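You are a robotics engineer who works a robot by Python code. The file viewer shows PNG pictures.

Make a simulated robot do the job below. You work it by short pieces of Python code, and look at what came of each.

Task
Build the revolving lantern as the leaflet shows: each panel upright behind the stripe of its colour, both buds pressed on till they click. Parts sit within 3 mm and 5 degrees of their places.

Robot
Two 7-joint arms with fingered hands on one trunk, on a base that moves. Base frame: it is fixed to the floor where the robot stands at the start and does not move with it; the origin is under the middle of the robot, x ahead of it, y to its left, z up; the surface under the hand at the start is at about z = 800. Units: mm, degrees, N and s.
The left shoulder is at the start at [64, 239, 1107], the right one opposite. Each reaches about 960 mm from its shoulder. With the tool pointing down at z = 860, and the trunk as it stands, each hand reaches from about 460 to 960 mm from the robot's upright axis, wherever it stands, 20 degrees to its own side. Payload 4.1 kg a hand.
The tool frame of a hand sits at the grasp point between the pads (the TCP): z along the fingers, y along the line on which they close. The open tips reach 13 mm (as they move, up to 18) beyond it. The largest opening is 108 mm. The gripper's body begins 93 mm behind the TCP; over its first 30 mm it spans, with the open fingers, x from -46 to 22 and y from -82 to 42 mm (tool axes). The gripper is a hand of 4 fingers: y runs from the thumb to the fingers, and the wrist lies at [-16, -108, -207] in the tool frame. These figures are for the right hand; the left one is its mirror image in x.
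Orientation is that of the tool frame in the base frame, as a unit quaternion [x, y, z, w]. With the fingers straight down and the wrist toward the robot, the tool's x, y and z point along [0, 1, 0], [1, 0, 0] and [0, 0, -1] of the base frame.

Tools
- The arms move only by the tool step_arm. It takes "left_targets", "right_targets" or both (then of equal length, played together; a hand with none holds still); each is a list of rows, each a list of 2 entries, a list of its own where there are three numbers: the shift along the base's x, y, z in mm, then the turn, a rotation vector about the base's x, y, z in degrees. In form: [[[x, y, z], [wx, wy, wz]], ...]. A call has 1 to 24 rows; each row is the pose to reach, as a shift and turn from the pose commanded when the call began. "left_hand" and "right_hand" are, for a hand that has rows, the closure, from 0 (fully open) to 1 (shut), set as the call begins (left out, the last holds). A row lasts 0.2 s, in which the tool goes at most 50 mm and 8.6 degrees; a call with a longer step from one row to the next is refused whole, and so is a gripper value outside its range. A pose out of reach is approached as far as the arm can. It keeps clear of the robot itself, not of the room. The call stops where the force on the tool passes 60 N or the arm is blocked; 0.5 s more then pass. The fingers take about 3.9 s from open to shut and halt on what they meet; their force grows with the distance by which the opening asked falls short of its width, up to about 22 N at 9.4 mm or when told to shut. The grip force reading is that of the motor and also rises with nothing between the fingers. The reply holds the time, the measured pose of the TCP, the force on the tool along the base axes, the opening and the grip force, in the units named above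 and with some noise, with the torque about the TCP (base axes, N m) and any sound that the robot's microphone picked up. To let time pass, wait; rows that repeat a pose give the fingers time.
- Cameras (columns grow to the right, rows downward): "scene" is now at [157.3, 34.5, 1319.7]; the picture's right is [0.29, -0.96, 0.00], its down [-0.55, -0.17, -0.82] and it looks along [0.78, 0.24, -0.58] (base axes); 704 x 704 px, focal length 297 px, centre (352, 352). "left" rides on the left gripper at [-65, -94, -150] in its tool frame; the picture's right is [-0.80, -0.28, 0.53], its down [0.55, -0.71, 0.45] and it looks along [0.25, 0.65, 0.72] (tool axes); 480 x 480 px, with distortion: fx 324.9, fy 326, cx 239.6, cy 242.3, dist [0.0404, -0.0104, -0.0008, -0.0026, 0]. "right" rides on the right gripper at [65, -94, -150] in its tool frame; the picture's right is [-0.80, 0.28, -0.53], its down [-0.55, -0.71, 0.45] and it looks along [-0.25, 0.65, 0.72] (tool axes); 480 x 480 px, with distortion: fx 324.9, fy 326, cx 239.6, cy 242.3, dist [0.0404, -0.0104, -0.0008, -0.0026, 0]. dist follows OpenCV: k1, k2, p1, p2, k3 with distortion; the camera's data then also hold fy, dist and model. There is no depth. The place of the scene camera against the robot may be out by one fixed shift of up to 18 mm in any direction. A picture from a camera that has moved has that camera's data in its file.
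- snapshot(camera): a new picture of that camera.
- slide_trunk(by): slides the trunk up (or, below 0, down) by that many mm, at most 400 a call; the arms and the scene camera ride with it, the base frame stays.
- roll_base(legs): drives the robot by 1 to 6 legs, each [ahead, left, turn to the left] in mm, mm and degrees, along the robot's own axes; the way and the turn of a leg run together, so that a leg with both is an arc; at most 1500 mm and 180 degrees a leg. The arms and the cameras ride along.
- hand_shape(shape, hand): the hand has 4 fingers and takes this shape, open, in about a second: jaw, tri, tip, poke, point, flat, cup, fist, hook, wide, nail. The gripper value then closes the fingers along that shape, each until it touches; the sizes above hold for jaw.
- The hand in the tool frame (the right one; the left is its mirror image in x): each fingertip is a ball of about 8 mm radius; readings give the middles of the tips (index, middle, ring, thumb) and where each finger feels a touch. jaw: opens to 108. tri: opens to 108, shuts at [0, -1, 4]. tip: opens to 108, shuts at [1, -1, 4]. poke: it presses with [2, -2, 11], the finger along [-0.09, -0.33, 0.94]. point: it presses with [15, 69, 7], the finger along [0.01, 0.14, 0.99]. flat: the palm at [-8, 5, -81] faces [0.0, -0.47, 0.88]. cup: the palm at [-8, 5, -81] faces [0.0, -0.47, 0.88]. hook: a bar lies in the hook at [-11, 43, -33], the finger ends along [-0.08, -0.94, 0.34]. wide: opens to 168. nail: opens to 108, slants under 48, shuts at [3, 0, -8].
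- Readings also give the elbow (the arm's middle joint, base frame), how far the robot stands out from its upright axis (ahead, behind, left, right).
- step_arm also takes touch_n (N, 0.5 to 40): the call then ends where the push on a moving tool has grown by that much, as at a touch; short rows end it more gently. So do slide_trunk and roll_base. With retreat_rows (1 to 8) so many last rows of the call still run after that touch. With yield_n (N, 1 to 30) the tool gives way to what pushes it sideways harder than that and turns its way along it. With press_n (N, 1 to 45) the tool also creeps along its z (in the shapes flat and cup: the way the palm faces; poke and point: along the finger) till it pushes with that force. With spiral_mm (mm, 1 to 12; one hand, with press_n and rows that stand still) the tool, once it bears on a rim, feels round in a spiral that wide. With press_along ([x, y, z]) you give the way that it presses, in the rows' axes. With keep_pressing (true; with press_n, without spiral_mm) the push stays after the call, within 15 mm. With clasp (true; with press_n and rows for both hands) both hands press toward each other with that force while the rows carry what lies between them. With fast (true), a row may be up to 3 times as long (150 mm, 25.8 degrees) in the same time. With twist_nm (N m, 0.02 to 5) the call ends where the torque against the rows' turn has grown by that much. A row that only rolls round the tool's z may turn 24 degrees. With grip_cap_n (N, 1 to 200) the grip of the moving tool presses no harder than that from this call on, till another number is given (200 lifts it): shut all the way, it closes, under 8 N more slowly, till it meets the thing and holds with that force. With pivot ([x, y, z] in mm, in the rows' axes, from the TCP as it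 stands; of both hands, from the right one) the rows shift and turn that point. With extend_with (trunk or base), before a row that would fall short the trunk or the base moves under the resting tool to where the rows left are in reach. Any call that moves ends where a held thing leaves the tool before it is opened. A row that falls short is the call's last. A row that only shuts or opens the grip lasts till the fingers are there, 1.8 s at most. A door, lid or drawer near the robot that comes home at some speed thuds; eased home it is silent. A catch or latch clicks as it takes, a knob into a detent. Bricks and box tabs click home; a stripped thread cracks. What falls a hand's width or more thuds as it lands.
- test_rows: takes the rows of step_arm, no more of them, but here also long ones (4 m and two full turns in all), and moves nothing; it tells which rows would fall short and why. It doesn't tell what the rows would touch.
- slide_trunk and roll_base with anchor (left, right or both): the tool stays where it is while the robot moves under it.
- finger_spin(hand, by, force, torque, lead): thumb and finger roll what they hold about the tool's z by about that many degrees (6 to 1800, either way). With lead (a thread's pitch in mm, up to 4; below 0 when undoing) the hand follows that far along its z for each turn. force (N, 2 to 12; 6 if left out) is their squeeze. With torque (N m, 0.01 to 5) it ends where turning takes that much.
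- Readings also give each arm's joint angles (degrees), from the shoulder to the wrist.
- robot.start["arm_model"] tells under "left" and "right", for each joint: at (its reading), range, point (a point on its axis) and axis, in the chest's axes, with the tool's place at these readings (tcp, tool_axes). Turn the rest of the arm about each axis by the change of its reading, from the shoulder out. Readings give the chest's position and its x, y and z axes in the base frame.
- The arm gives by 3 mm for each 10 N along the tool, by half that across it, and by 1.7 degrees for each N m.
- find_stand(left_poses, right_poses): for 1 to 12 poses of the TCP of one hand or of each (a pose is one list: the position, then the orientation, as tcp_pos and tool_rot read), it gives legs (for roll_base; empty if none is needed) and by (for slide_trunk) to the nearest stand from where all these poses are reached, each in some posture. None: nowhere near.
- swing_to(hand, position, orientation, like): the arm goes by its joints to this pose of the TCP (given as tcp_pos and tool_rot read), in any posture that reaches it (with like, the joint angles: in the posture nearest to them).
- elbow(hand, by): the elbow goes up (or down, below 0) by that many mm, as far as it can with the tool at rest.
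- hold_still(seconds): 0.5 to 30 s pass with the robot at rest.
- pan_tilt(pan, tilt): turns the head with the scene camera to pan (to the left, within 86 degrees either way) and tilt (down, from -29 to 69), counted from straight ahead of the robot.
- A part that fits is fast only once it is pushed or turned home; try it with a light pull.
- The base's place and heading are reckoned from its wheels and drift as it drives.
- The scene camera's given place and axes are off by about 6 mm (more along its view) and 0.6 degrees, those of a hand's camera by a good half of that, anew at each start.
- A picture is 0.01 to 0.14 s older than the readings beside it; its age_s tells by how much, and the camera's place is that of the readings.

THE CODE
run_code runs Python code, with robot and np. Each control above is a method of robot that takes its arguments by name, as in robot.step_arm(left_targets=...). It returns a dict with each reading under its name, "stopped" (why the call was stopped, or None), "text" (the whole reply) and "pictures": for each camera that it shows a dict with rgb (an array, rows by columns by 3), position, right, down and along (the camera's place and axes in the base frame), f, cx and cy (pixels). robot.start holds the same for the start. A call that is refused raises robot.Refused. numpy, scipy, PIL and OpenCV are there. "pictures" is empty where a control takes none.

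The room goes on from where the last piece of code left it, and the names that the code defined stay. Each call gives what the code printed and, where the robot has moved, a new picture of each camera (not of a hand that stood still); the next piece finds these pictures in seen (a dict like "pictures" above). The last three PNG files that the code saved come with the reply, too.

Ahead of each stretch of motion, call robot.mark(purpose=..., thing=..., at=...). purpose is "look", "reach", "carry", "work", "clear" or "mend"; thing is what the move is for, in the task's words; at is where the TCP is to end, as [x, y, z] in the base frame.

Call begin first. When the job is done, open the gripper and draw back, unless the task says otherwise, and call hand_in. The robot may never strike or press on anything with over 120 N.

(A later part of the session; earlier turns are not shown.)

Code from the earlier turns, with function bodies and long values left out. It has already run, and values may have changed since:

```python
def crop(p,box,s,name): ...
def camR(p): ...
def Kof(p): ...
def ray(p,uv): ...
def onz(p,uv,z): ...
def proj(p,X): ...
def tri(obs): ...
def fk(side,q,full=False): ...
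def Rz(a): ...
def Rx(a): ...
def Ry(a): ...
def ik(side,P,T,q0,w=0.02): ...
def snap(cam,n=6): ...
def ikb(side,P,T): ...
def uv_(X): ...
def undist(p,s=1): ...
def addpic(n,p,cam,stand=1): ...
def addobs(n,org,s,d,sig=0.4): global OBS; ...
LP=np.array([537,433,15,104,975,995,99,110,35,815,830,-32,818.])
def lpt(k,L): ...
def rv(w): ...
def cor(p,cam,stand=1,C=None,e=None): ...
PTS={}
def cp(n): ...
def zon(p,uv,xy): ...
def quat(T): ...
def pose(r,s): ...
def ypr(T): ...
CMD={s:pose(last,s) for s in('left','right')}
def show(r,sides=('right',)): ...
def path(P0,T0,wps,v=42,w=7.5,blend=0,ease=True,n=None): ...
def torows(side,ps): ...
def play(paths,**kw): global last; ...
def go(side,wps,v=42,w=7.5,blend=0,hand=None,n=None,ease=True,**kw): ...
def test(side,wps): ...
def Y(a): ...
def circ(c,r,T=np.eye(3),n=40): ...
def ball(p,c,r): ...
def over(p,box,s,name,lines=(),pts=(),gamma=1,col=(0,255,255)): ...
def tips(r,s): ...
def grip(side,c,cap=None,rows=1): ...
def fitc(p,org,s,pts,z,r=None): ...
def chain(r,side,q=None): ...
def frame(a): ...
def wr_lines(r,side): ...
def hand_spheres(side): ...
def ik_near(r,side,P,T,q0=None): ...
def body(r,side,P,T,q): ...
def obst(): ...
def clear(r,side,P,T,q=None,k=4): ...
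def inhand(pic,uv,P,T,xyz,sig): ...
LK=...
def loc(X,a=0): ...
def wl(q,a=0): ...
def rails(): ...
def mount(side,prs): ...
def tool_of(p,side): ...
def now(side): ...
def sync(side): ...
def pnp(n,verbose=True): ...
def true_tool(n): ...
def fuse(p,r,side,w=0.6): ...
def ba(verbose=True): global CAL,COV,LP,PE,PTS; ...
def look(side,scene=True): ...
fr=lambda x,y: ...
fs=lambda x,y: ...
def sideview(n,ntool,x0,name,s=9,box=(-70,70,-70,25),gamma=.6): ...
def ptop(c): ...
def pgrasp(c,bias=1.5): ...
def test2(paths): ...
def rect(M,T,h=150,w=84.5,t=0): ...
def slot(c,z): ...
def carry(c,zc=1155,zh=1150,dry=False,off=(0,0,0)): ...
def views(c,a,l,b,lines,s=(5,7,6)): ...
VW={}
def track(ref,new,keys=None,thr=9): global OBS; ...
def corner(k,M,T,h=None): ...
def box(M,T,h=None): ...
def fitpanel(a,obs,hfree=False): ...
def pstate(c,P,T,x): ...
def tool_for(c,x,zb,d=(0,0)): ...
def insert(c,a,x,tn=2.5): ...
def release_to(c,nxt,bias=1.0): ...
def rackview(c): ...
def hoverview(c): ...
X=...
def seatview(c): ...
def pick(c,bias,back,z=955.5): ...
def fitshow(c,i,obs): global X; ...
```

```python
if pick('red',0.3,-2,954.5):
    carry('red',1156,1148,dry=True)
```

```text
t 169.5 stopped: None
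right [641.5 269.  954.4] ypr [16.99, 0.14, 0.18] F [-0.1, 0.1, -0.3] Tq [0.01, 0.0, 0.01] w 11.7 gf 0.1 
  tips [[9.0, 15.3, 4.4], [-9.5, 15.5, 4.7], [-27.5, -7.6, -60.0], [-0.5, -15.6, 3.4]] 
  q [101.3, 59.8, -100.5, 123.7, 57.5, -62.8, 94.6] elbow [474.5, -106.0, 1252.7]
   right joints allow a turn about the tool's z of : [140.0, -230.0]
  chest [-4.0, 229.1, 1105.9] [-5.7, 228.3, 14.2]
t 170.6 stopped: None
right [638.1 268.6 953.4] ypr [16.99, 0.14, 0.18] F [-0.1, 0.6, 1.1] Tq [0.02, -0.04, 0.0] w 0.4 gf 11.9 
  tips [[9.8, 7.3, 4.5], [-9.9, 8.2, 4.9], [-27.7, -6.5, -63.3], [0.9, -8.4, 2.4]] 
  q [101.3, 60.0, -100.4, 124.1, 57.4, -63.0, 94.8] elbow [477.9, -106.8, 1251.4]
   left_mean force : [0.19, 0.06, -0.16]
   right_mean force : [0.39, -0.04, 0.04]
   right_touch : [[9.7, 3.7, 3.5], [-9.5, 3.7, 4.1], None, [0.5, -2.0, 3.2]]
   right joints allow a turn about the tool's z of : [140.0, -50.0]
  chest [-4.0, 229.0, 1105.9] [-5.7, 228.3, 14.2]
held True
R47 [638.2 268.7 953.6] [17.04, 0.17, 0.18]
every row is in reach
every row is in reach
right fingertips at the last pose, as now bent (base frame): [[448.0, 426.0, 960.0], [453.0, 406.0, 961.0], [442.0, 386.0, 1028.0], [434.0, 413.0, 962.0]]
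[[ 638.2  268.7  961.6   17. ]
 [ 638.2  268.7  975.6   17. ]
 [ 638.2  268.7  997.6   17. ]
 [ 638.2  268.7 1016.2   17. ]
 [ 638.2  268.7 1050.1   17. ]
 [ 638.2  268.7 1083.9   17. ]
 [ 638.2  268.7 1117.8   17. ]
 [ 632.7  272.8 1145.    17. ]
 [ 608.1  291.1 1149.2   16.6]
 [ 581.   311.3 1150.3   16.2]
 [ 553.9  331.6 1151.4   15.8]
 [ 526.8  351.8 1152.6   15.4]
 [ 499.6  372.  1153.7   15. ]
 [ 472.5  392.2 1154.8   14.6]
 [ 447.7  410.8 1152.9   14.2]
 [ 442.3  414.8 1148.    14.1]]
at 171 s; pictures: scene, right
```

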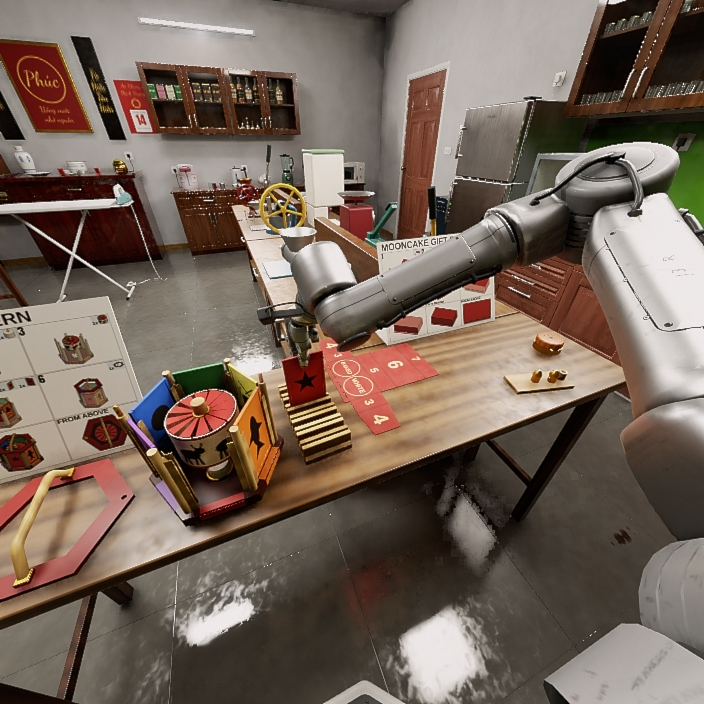

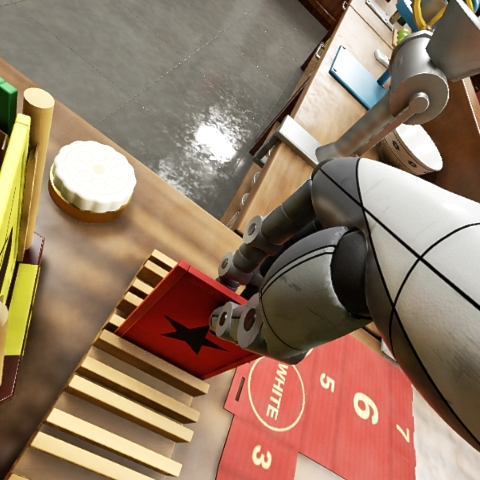

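```python
carry('red',1158,1148); a,l,b=hoverview('red'); print(a,l,b)
print({k:np.round((proj(cp(a),lpt(k,LP))[0]-VW[a][0])*VW[a][1]).tolist() for k in LK})
```

```text
t 174.3 stopped: None
right [ 441.5  412.9 1150.3] ypr [13.97, -0.28, -0.36] F [0.8, -0.3, -0.2] Tq [0.03, -0.01, 0.0] w 0.5 gf 11.6 
  tips [[9.8, 7.3, 4.5], [-9.9, 8.2, 4.9], [-26.7, -5.0, -71.2], [0.9, -8.4, 2.4]] 
  q [133.0, 42.4, -86.3, 124.1, 94.3, -79.3, 109.8] elbow [395.6, 33.6, 1417.9]
   right_touch : [[9.9, 3.7, 3.4], [-10.3, 1.8, 4.6], None, [1.2, -1.7, 2.6]]
   right joints allow a turn about the tool's z of : [100.0, -250.0]
  chest [-4.6, 229.6, 1105.9] [-5.7, 228.3, 14.2]
R48 [ 441.3  413.  1150. ] [13.97, -0.27, -0.37]
L48 [ 440.   720.5 1039.6] [-49.82, -0.18, 0.23]
tracked 7 of 13 L48 pnp [0.32, -0.32, -0.28, 0.02, 0.04, -0.02] rms 0.07
R48 ((57, 248), 4)
L48 ((258, 0), 10)
S48 ((83, 302), 6)
R48 L48 S48
{'P30': [447.0, -144.0], 'P90': [131.0, -36.0], 'P150': [109.0, 370.0], 'P210': [496.0, 568.0], 'P270': [759.0, 343.0], 'P330': [708.0, 33.0], 'pegL': [147.0, -71.0], 'pegR': [795.0, 326.0], 'sock': [322.0, 295.0], 'ring': [260.0, 391.0], 'green_i+': [341.0, 72.0], 'green_i-': [484.0, 160.0], 'green_o+': [354.0, 51.0], 'green_o-': [496.0, 137.0], 'blue_i+': [84.0, 141.0], 'blue_i-': [260.0, 66.0], 'blue_o+': [67.0, 113.0], 'blue_o-': [244.0, 40.0], 'purple_i+': [8.0, 428.0], 'purple_i-': [27.0, 215.0], 'purple_o+': [-37.0, 431.0], 'purple_o-': [-14.0, 215.0], 'red_i+': [255.0, 609.0], 'red_i-': [58.0, 516.0], 'red_o+': [236.0, 648.0], 'red_o-': [33.0, 555.0], 'orange_i+': [507.0, 471.0], 'orange_i-': [352.0, 595.0], 'orange_o+': [524.0, 499.0], 'orange_o-': [370.0, 626.0], 'yellow_i+': [524.0, 224.0], 'yellow_i-': [539.0, 394.0], 'yellow_o+': [550.0, 224.0], 'yellow_o-': [566.0, 392.0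]}
at 174 s; pictures: scene, right, a.png, b.png, c.png
```

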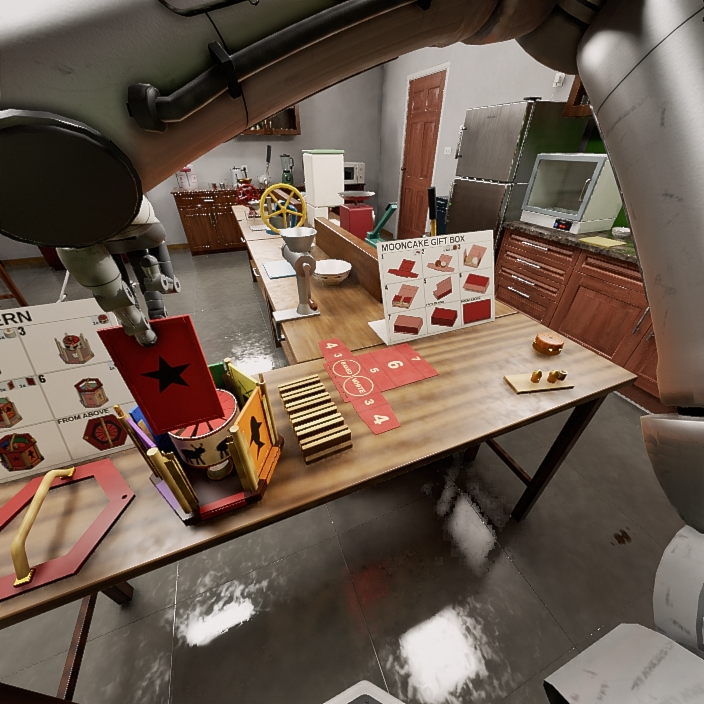

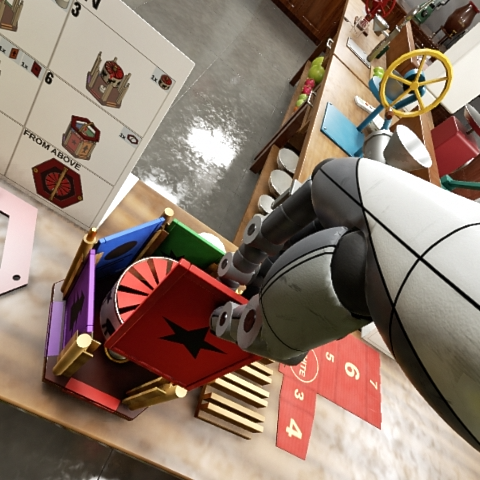

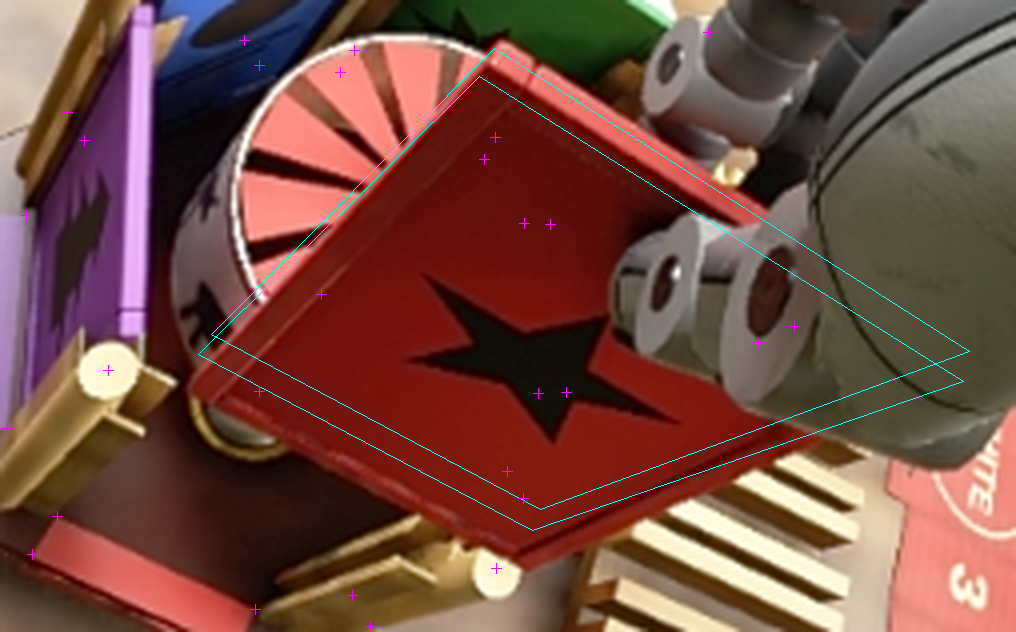

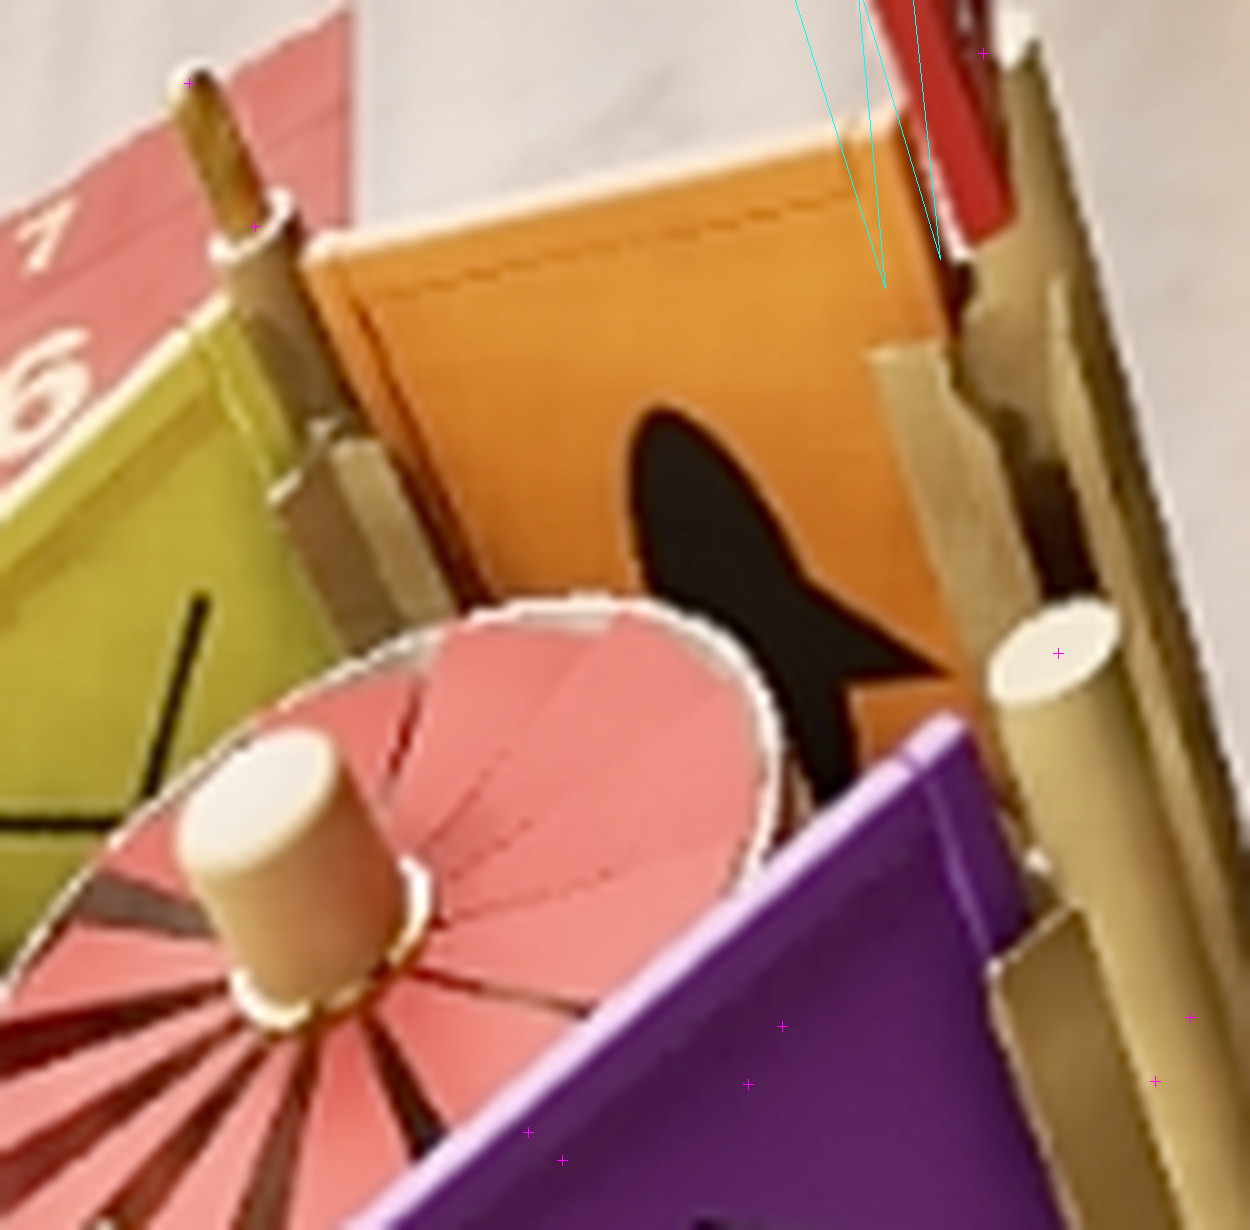

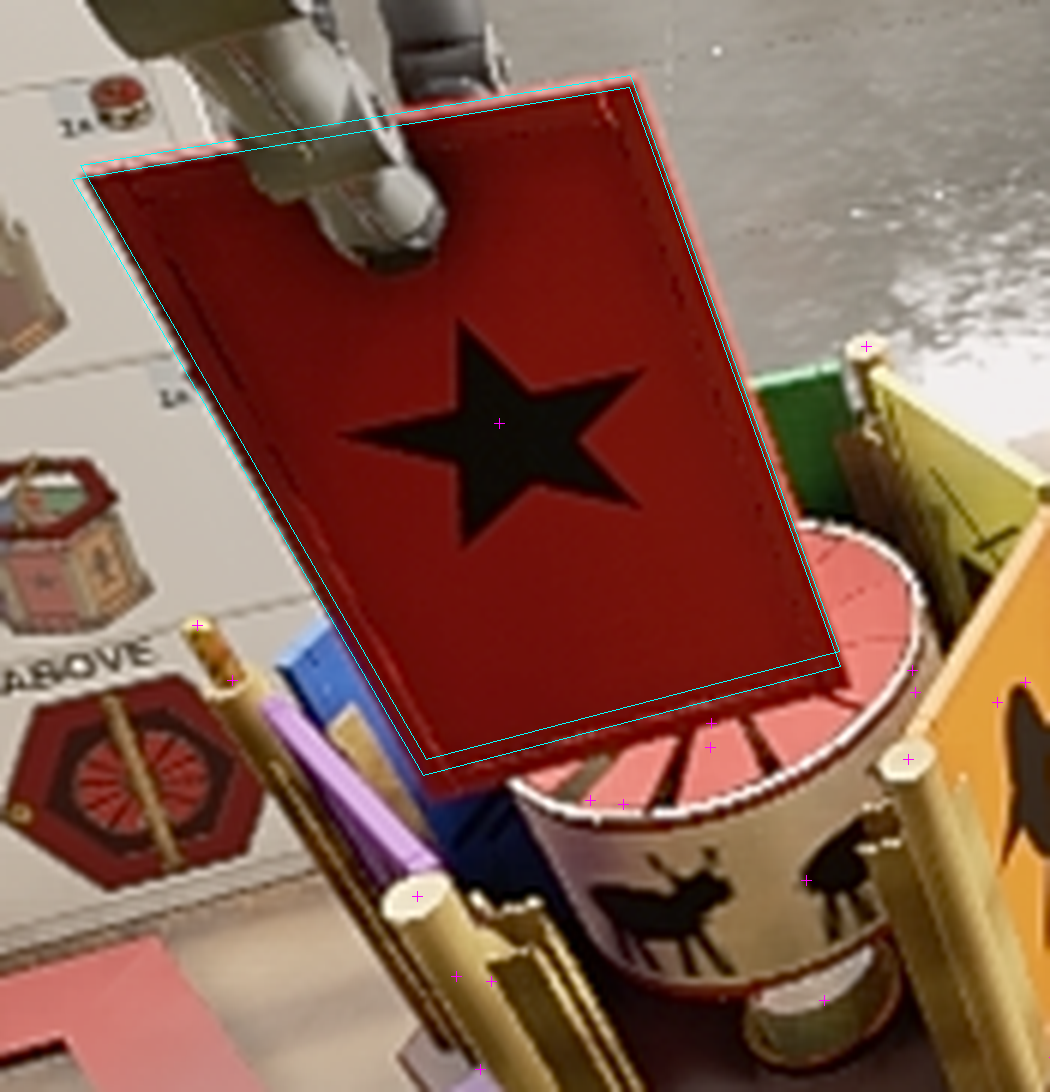

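```python
addobs('R48',*VW['R48'],{'P150':(108,371),'P210':(496,574),'red_i-':(58,518),'red_i+':(256,612),'red_o-':(33,556)});pnp('R48')
fitshow('red',48,{'R':{'+-b':(188,389),'--b':(527,573),'++t':(502,38),'+-t':(486,63)},'L':{'++b':(968,247),'+-b':(1018,220)},'S':{'+-b':(430,803),'--b':(851,685),'+-t':(84,178),'--t':(640,85)}})
```

```text
R48 pnp [0.93, -0.13, -0.29, 0.02, 0.07, 0.21] rms 0.21
R48 +-b [-0.2  0.6]; R48 --b [-0.4  0. ]; R48 ++t [-0.1  0.3]; R48 +-t [0.3 0.5]; L48 ++b [-0.6  0.4]; L48 +-b [-0.1 -0.2]; S48 +-b [ 0.1 -0.6]; S48 --b [-0.1  0.4]; S48 +-t [ 0.1 -0.3]; S48 --t [-1.3 -0.3]; 
in hand [-0.4, 1.5, -7.41, 3.82, -0.67, 1.01, 148.36]
top [  -1.8    1.  1157. ] bottom [  -4.3   -8.4 1008.9] rot [3.62, -1.0, 0.98]
R48 ((57, 245), 4)
L48 ((254, 0), 9)
S48 ((85, 302), 6)
at 174 s; pictures: a.png, b.png, c.png
```

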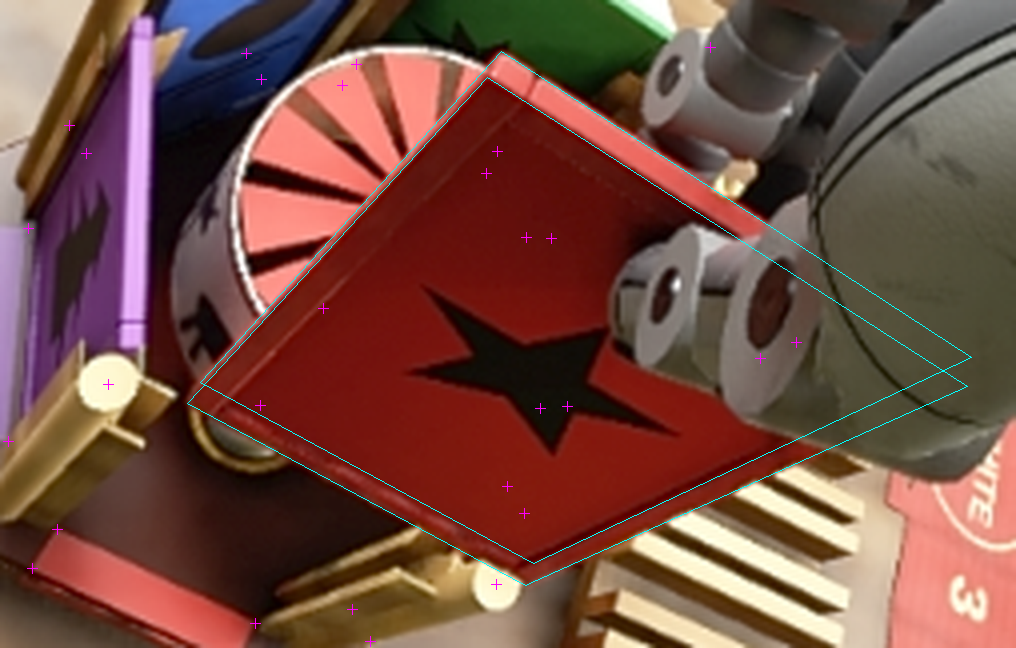

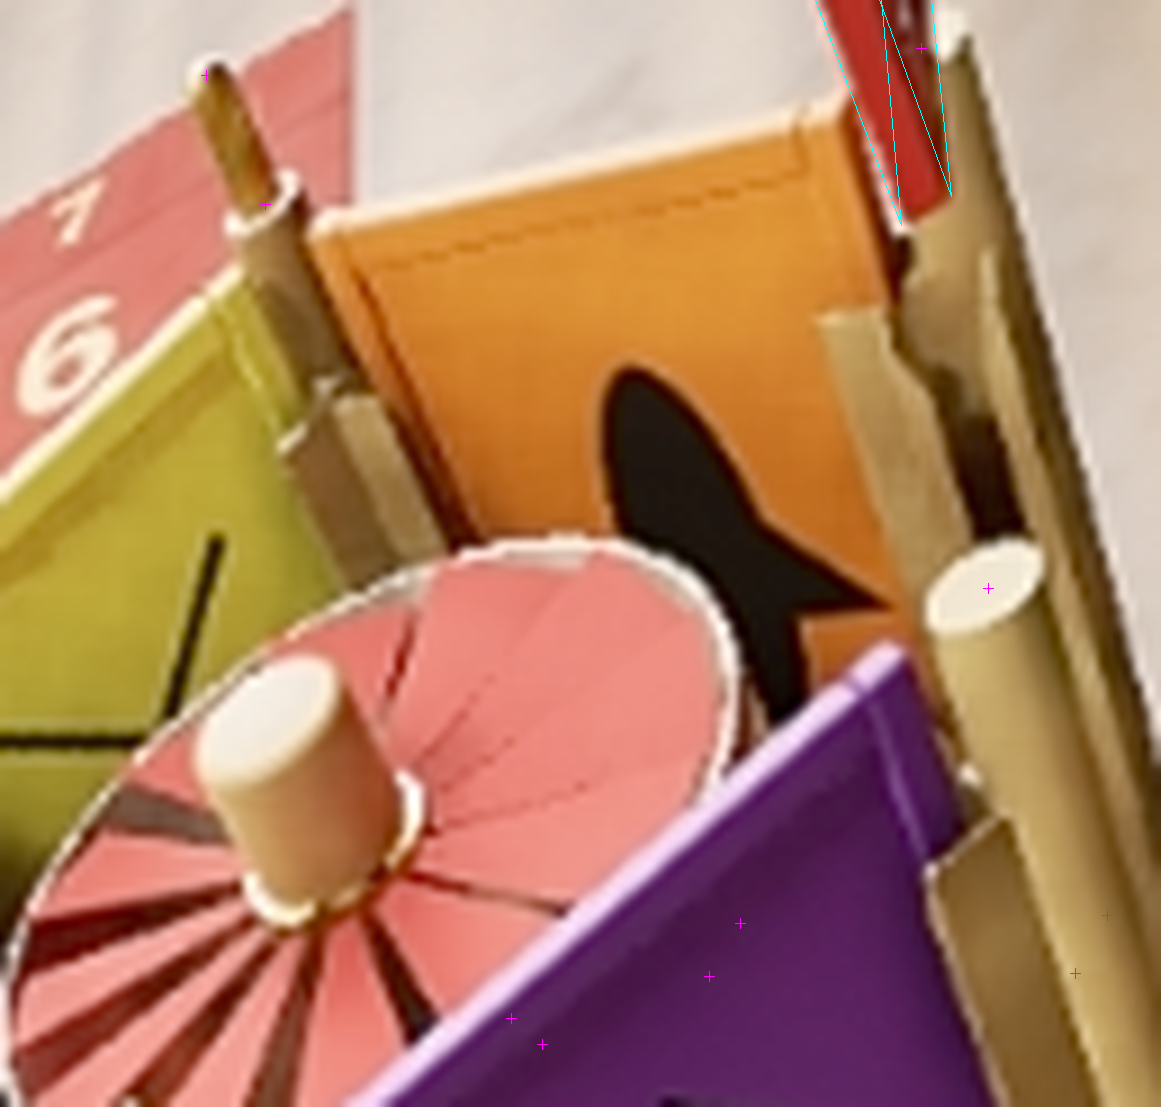

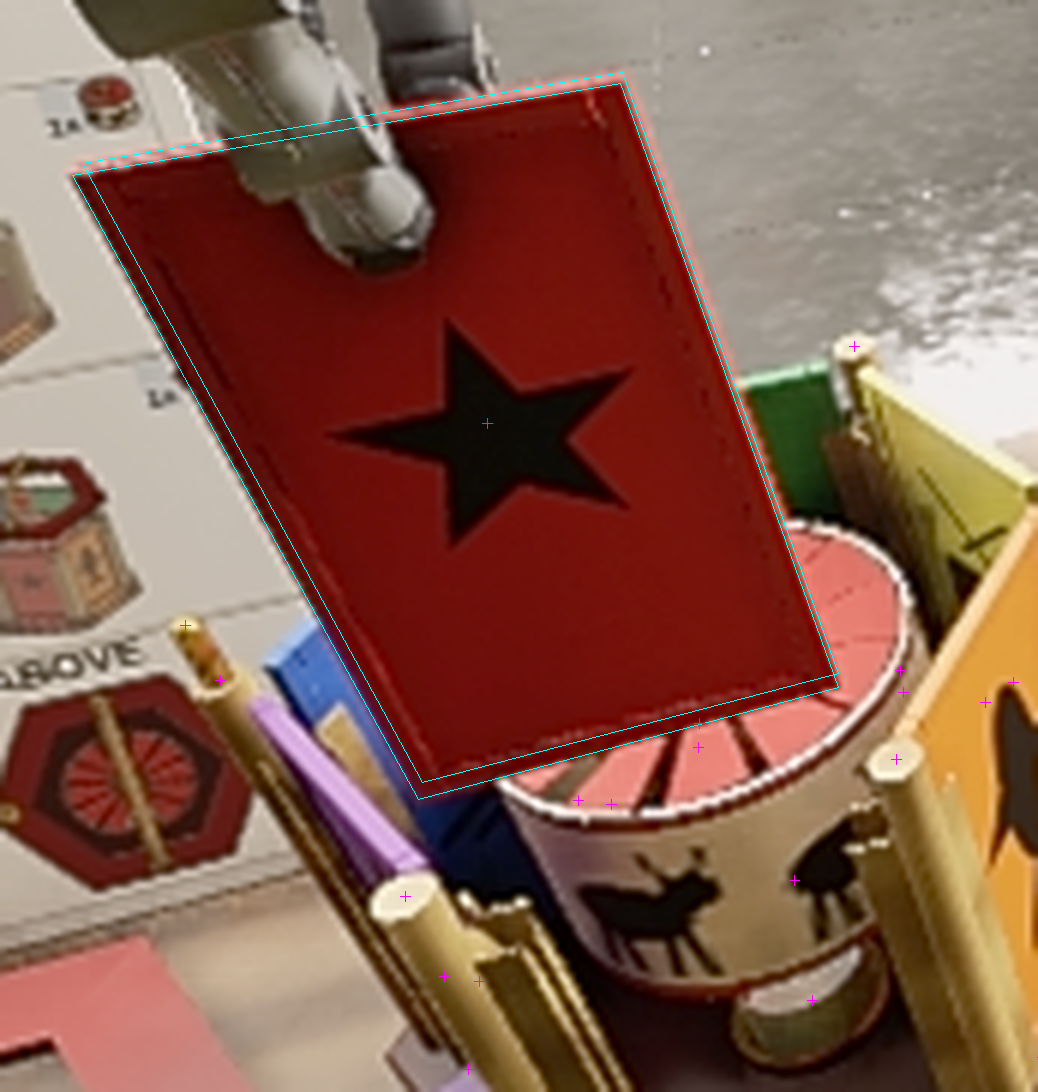

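```python
CMD['right']=true_tool('R48')
r_=robot.test_rows(right_targets=torows(*CMD['right'],[tool_for('red',X,z) for z in (985,960,900,860,822)])) if False else test('right',[tool_for('red',X,z) for z in (985,960,900,860,822)])
```

```text
every row is in reach
right fingertips at the last pose, as now bent (base frame): [[447.0, 428.0, 957.0], [452.0, 408.0, 958.0], [439.0, 386.0, 1031.0], [434.0, 415.0, 958.0]]
at 174 s; pictures: scene
```

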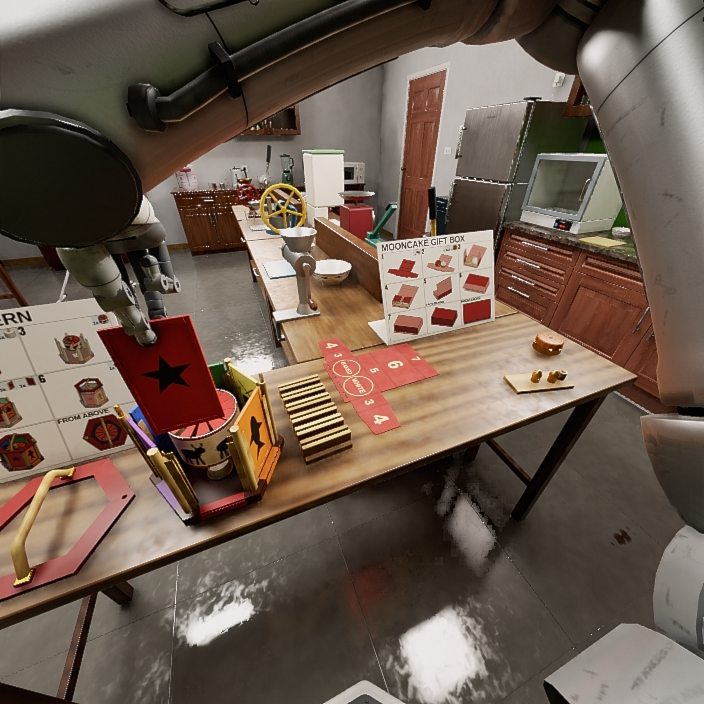

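```python
insert('red','R48',X); seatview('red')
```

```text
t 175.6 stopped: None
right [ 442.   416.4 1099.7] ypr [14.76, -3.63, 0.92] F [0.3, -0.4, 1.3] Tq [0.01, 0.01, -0.01] w 0.5 gf 12.0 
  tips [[9.8, 7.3, 4.5], [-9.9, 8.2, 4.9], [-26.7, -5.0, -71.2], [0.9, -8.4, 2.4]] 
  q [129.5, 40.9, -89.7, 130.9, 83.2, -77.6, 119.1] elbow [414.4, 43.9, 1399.4]
   right_touch : [[10.5, 3.2, 3.9], [-10.3, 1.7, 4.7], None, [1.0, -2.4, 2.7]]
   right joints allow a turn about the tool's z of : [90.0, -270.0]
  chest [-5.6, 230.9, 1106.2] [-5.7, 228.3, 14.2]
top [   1.1    1.1 1107.2] bottom [  1.9   0.6 958.8] rot [0.2, 0.28, 0.34]
t 182.3 stopped: stopped in row 14 (right hand): the force on the tool changed by as much as was asked; the commanded pose now lies on the row's line, as far along as the tool got
right [442.  416.1 965.8] ypr [14.85, -3.64, 0.92] F [-0.7, 0.2, 1.0] Tq [0.02, 0.02, 0.03] w 1.4 gf 11.8 
  tips [[9.6, 6.8, 3.5], [-9.1, 7.0, 4.3], [-26.7, -5.0, -71.2], [0.7, -9.4, 2.7]] 
  q [118.1, 32.7, -100.4, 135.6, 62.8, -78.1, 133.7] elbow [462.9, 88.7, 1324.5]
   right_touch : [[10.0, 1.5, 3.9], [-9.5, 2.5, 4.2], None, [0.6, -3.2, 2.8]]
   right joints allow a turn about the tool's z of : [60.0, -80.0]
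   stopped in row 14 (right hand) : the force on the tool changed by as much as was asked; the commanded pose now lies on the row's line, as far along as the tool got
  chest [-5.5, 231.0, 1106.3] [-5.7, 228.3, 14.2]
top [  0.9   1.  973.3] bottom [  1.6   0.5 824.9] rot [0.2, 0.28, 0.25]
R49 [441.9 415.8 965.2] [14.85, -3.64, 0.89]
L49 [ 439.9  720.9 1039.4] [-49.81, -0.19, 0.23]
tracked 10 of 13 L49 pnp [0.1, -1.4, -0.33, 0.07, 0.05, 0.1] rms 0.14
R49 ((92, 247), 5)
L49 ((339, 1), 7)
S49 ((147, 416), 10)
at 182 s; pictures: scene, right, a.png, b.png, c.png
```

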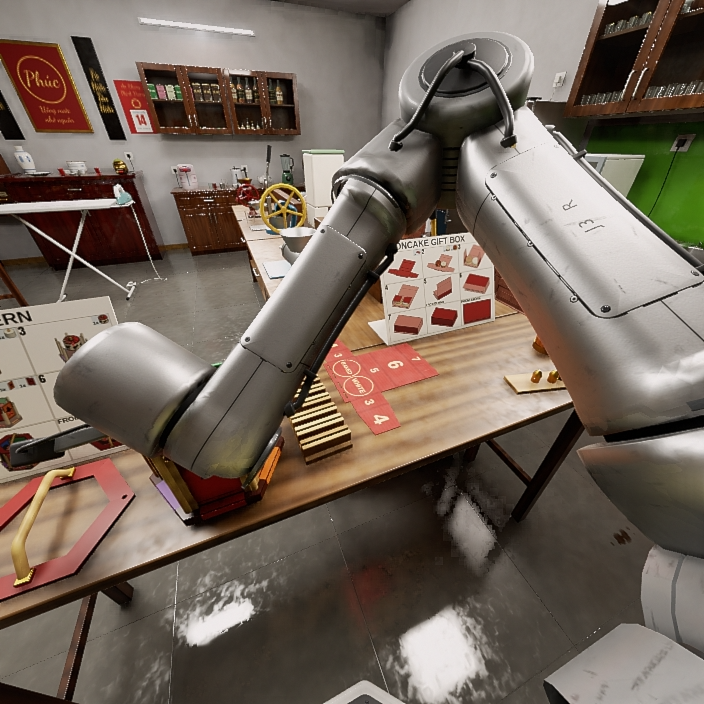

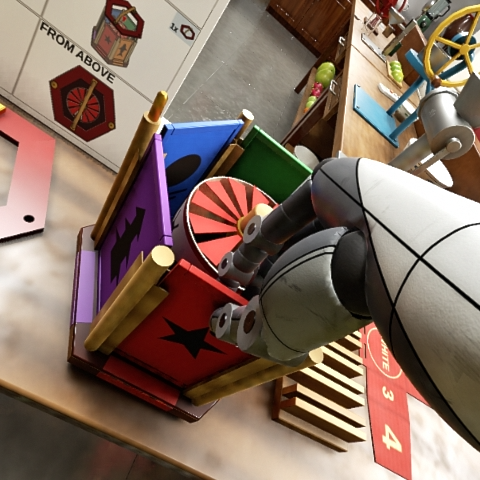

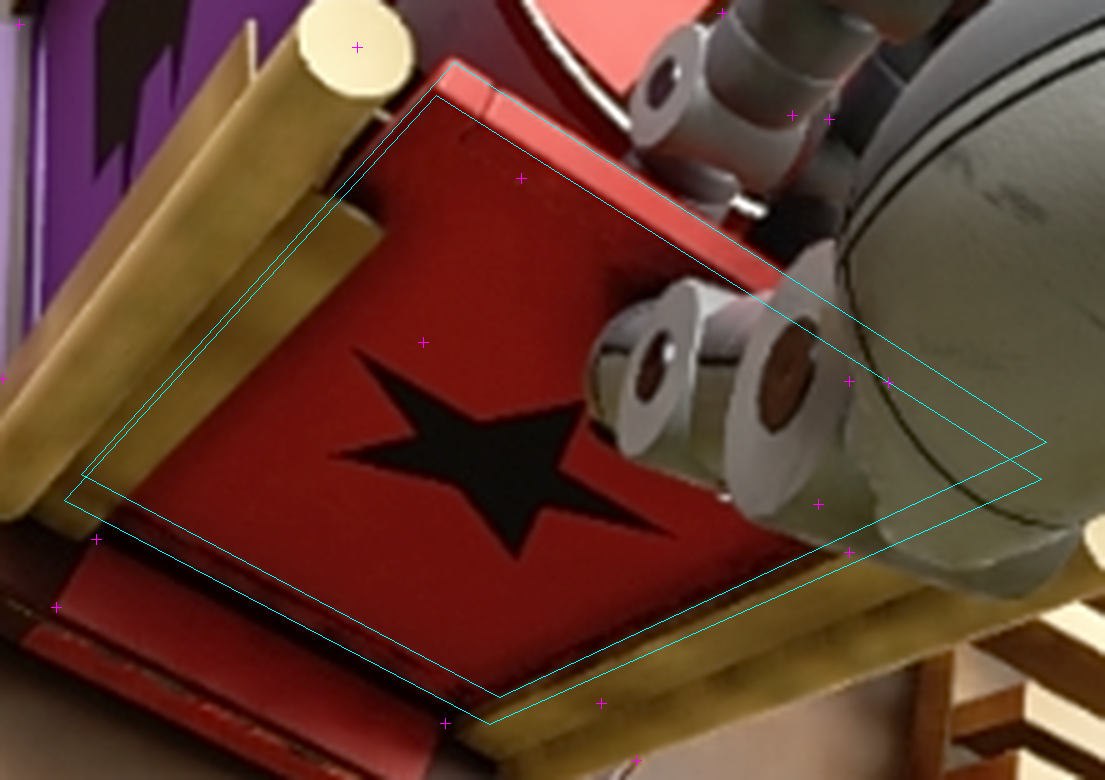

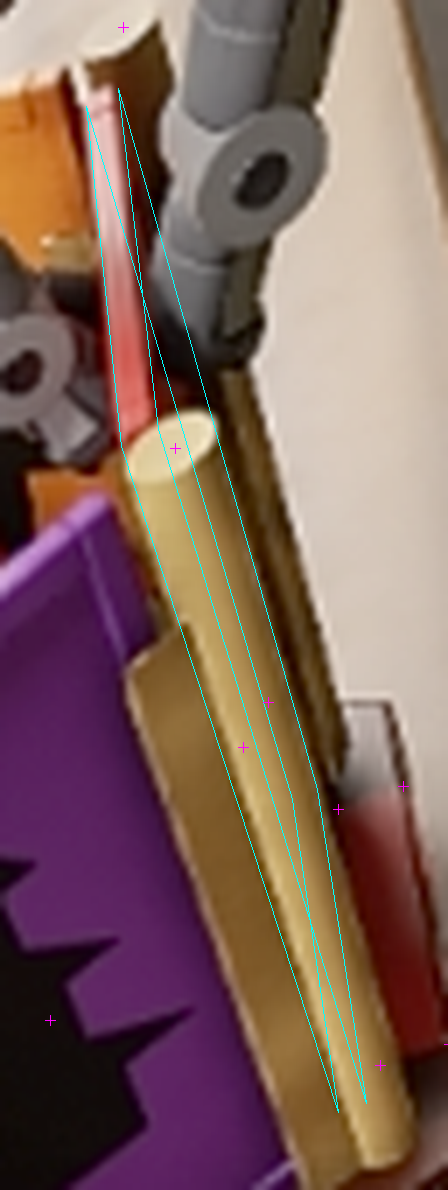

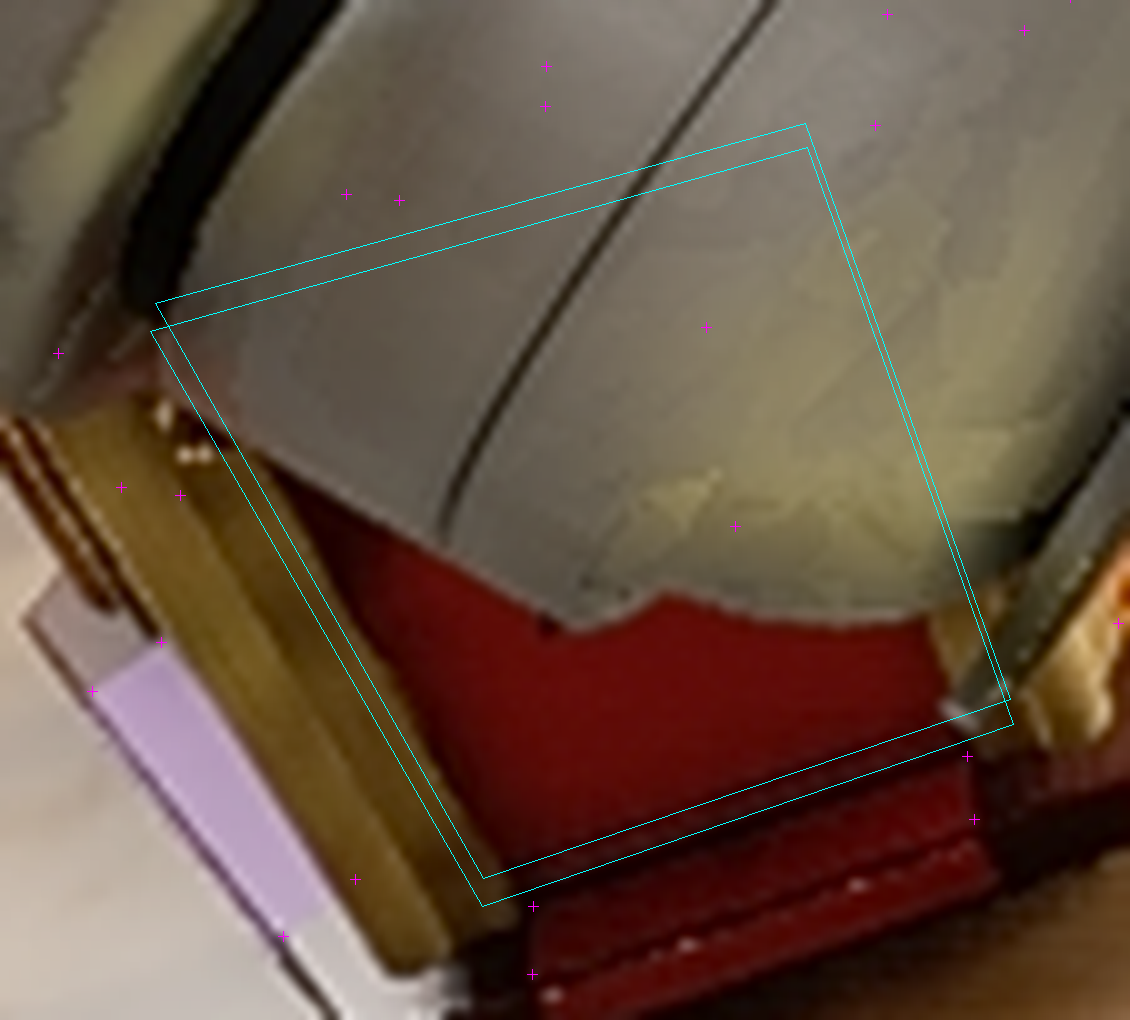

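```python
FK=['holeL','holeR','lo30','lo90','lo150','li90','li150']
over(cp('R44'),(45,125,195,245),7,'a.png',pts=[PTS[k] for k in FK])
over(cp('S44'),(0,445,150,615),7,'b.png',pts=[PTS[k] for k in FK])
over(cp('L49'),(0,0,480,480),2.3,'c.png',pts=[PTS[k] for k in FK])
```

```text
at 182 s; pictures: a.png, b.png, c.png
```

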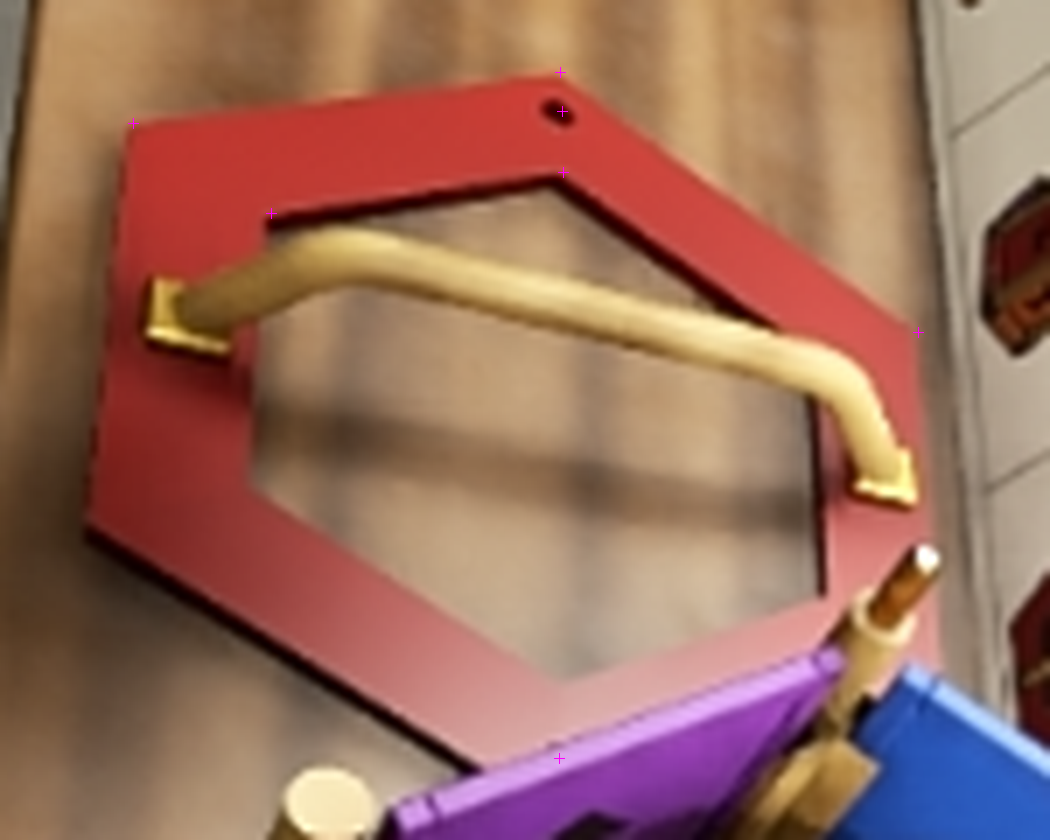

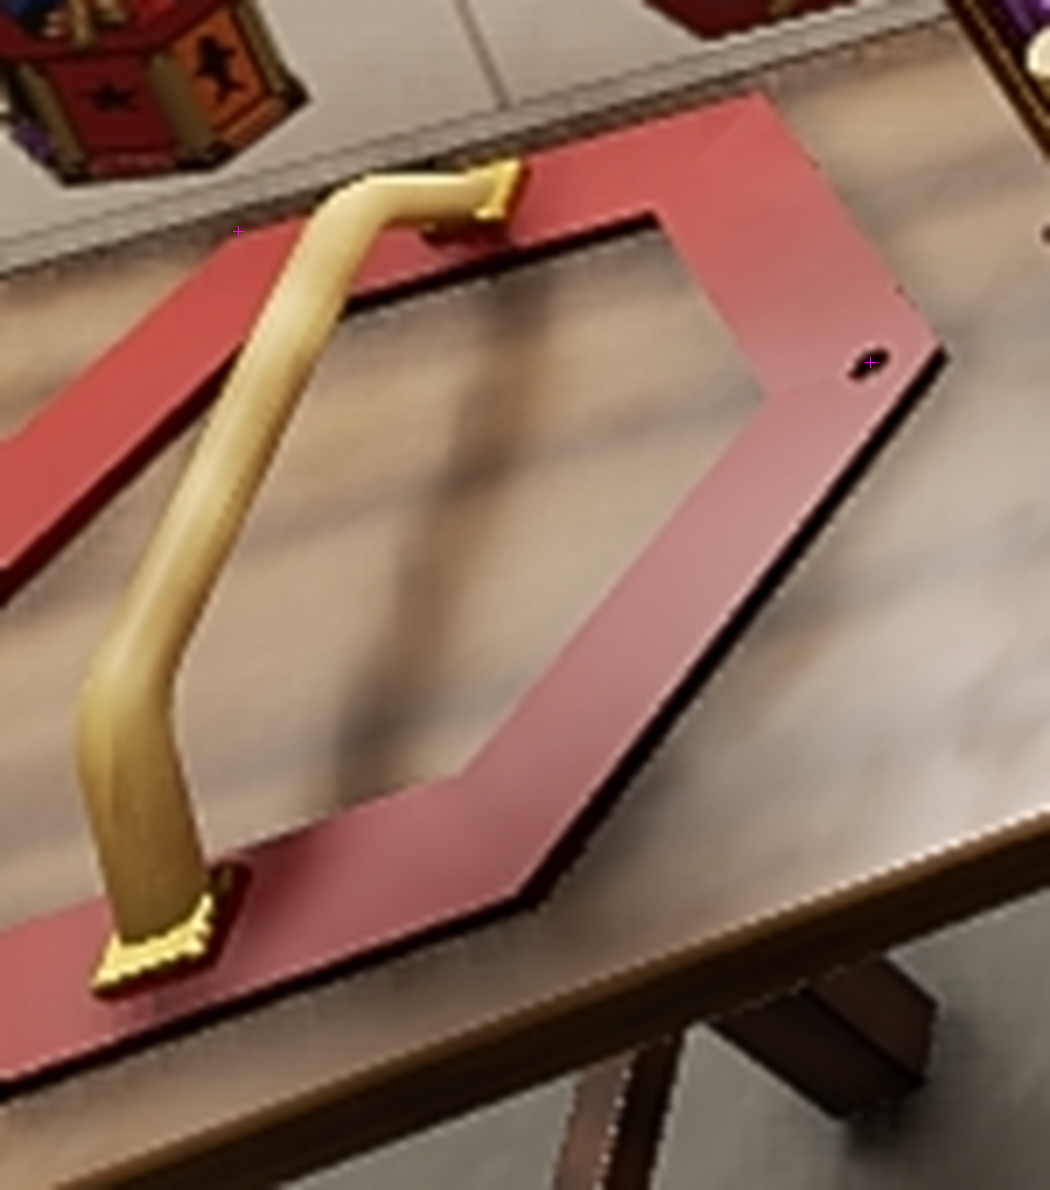

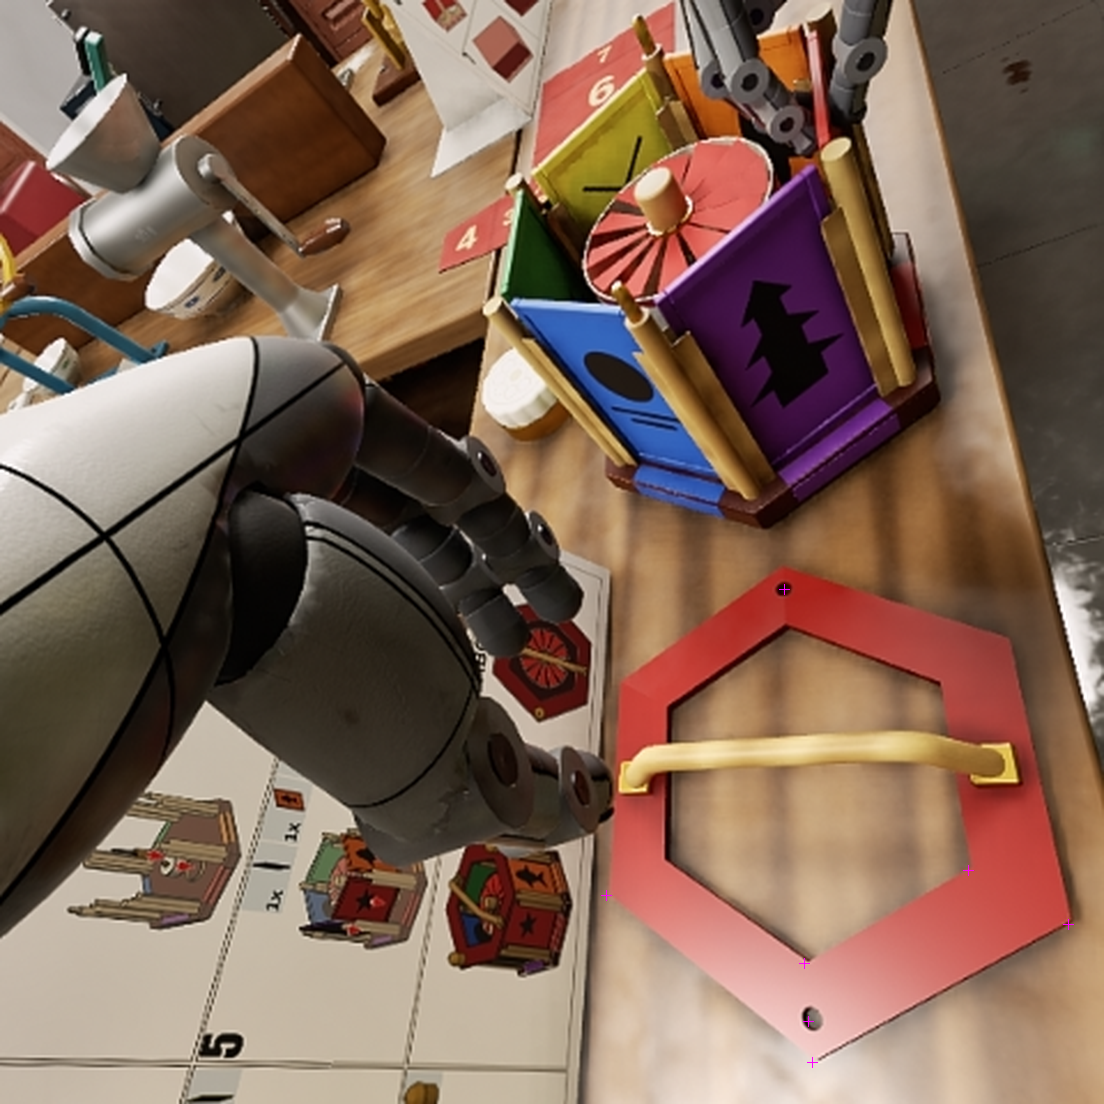

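```python
over(cp('L46'),(255,235,480,475),5,'a.png')
over(cp('R45'),(70,65,200,175),8,'b.png')
```

```text
at 182 s; pictures: a.png, b.png
```

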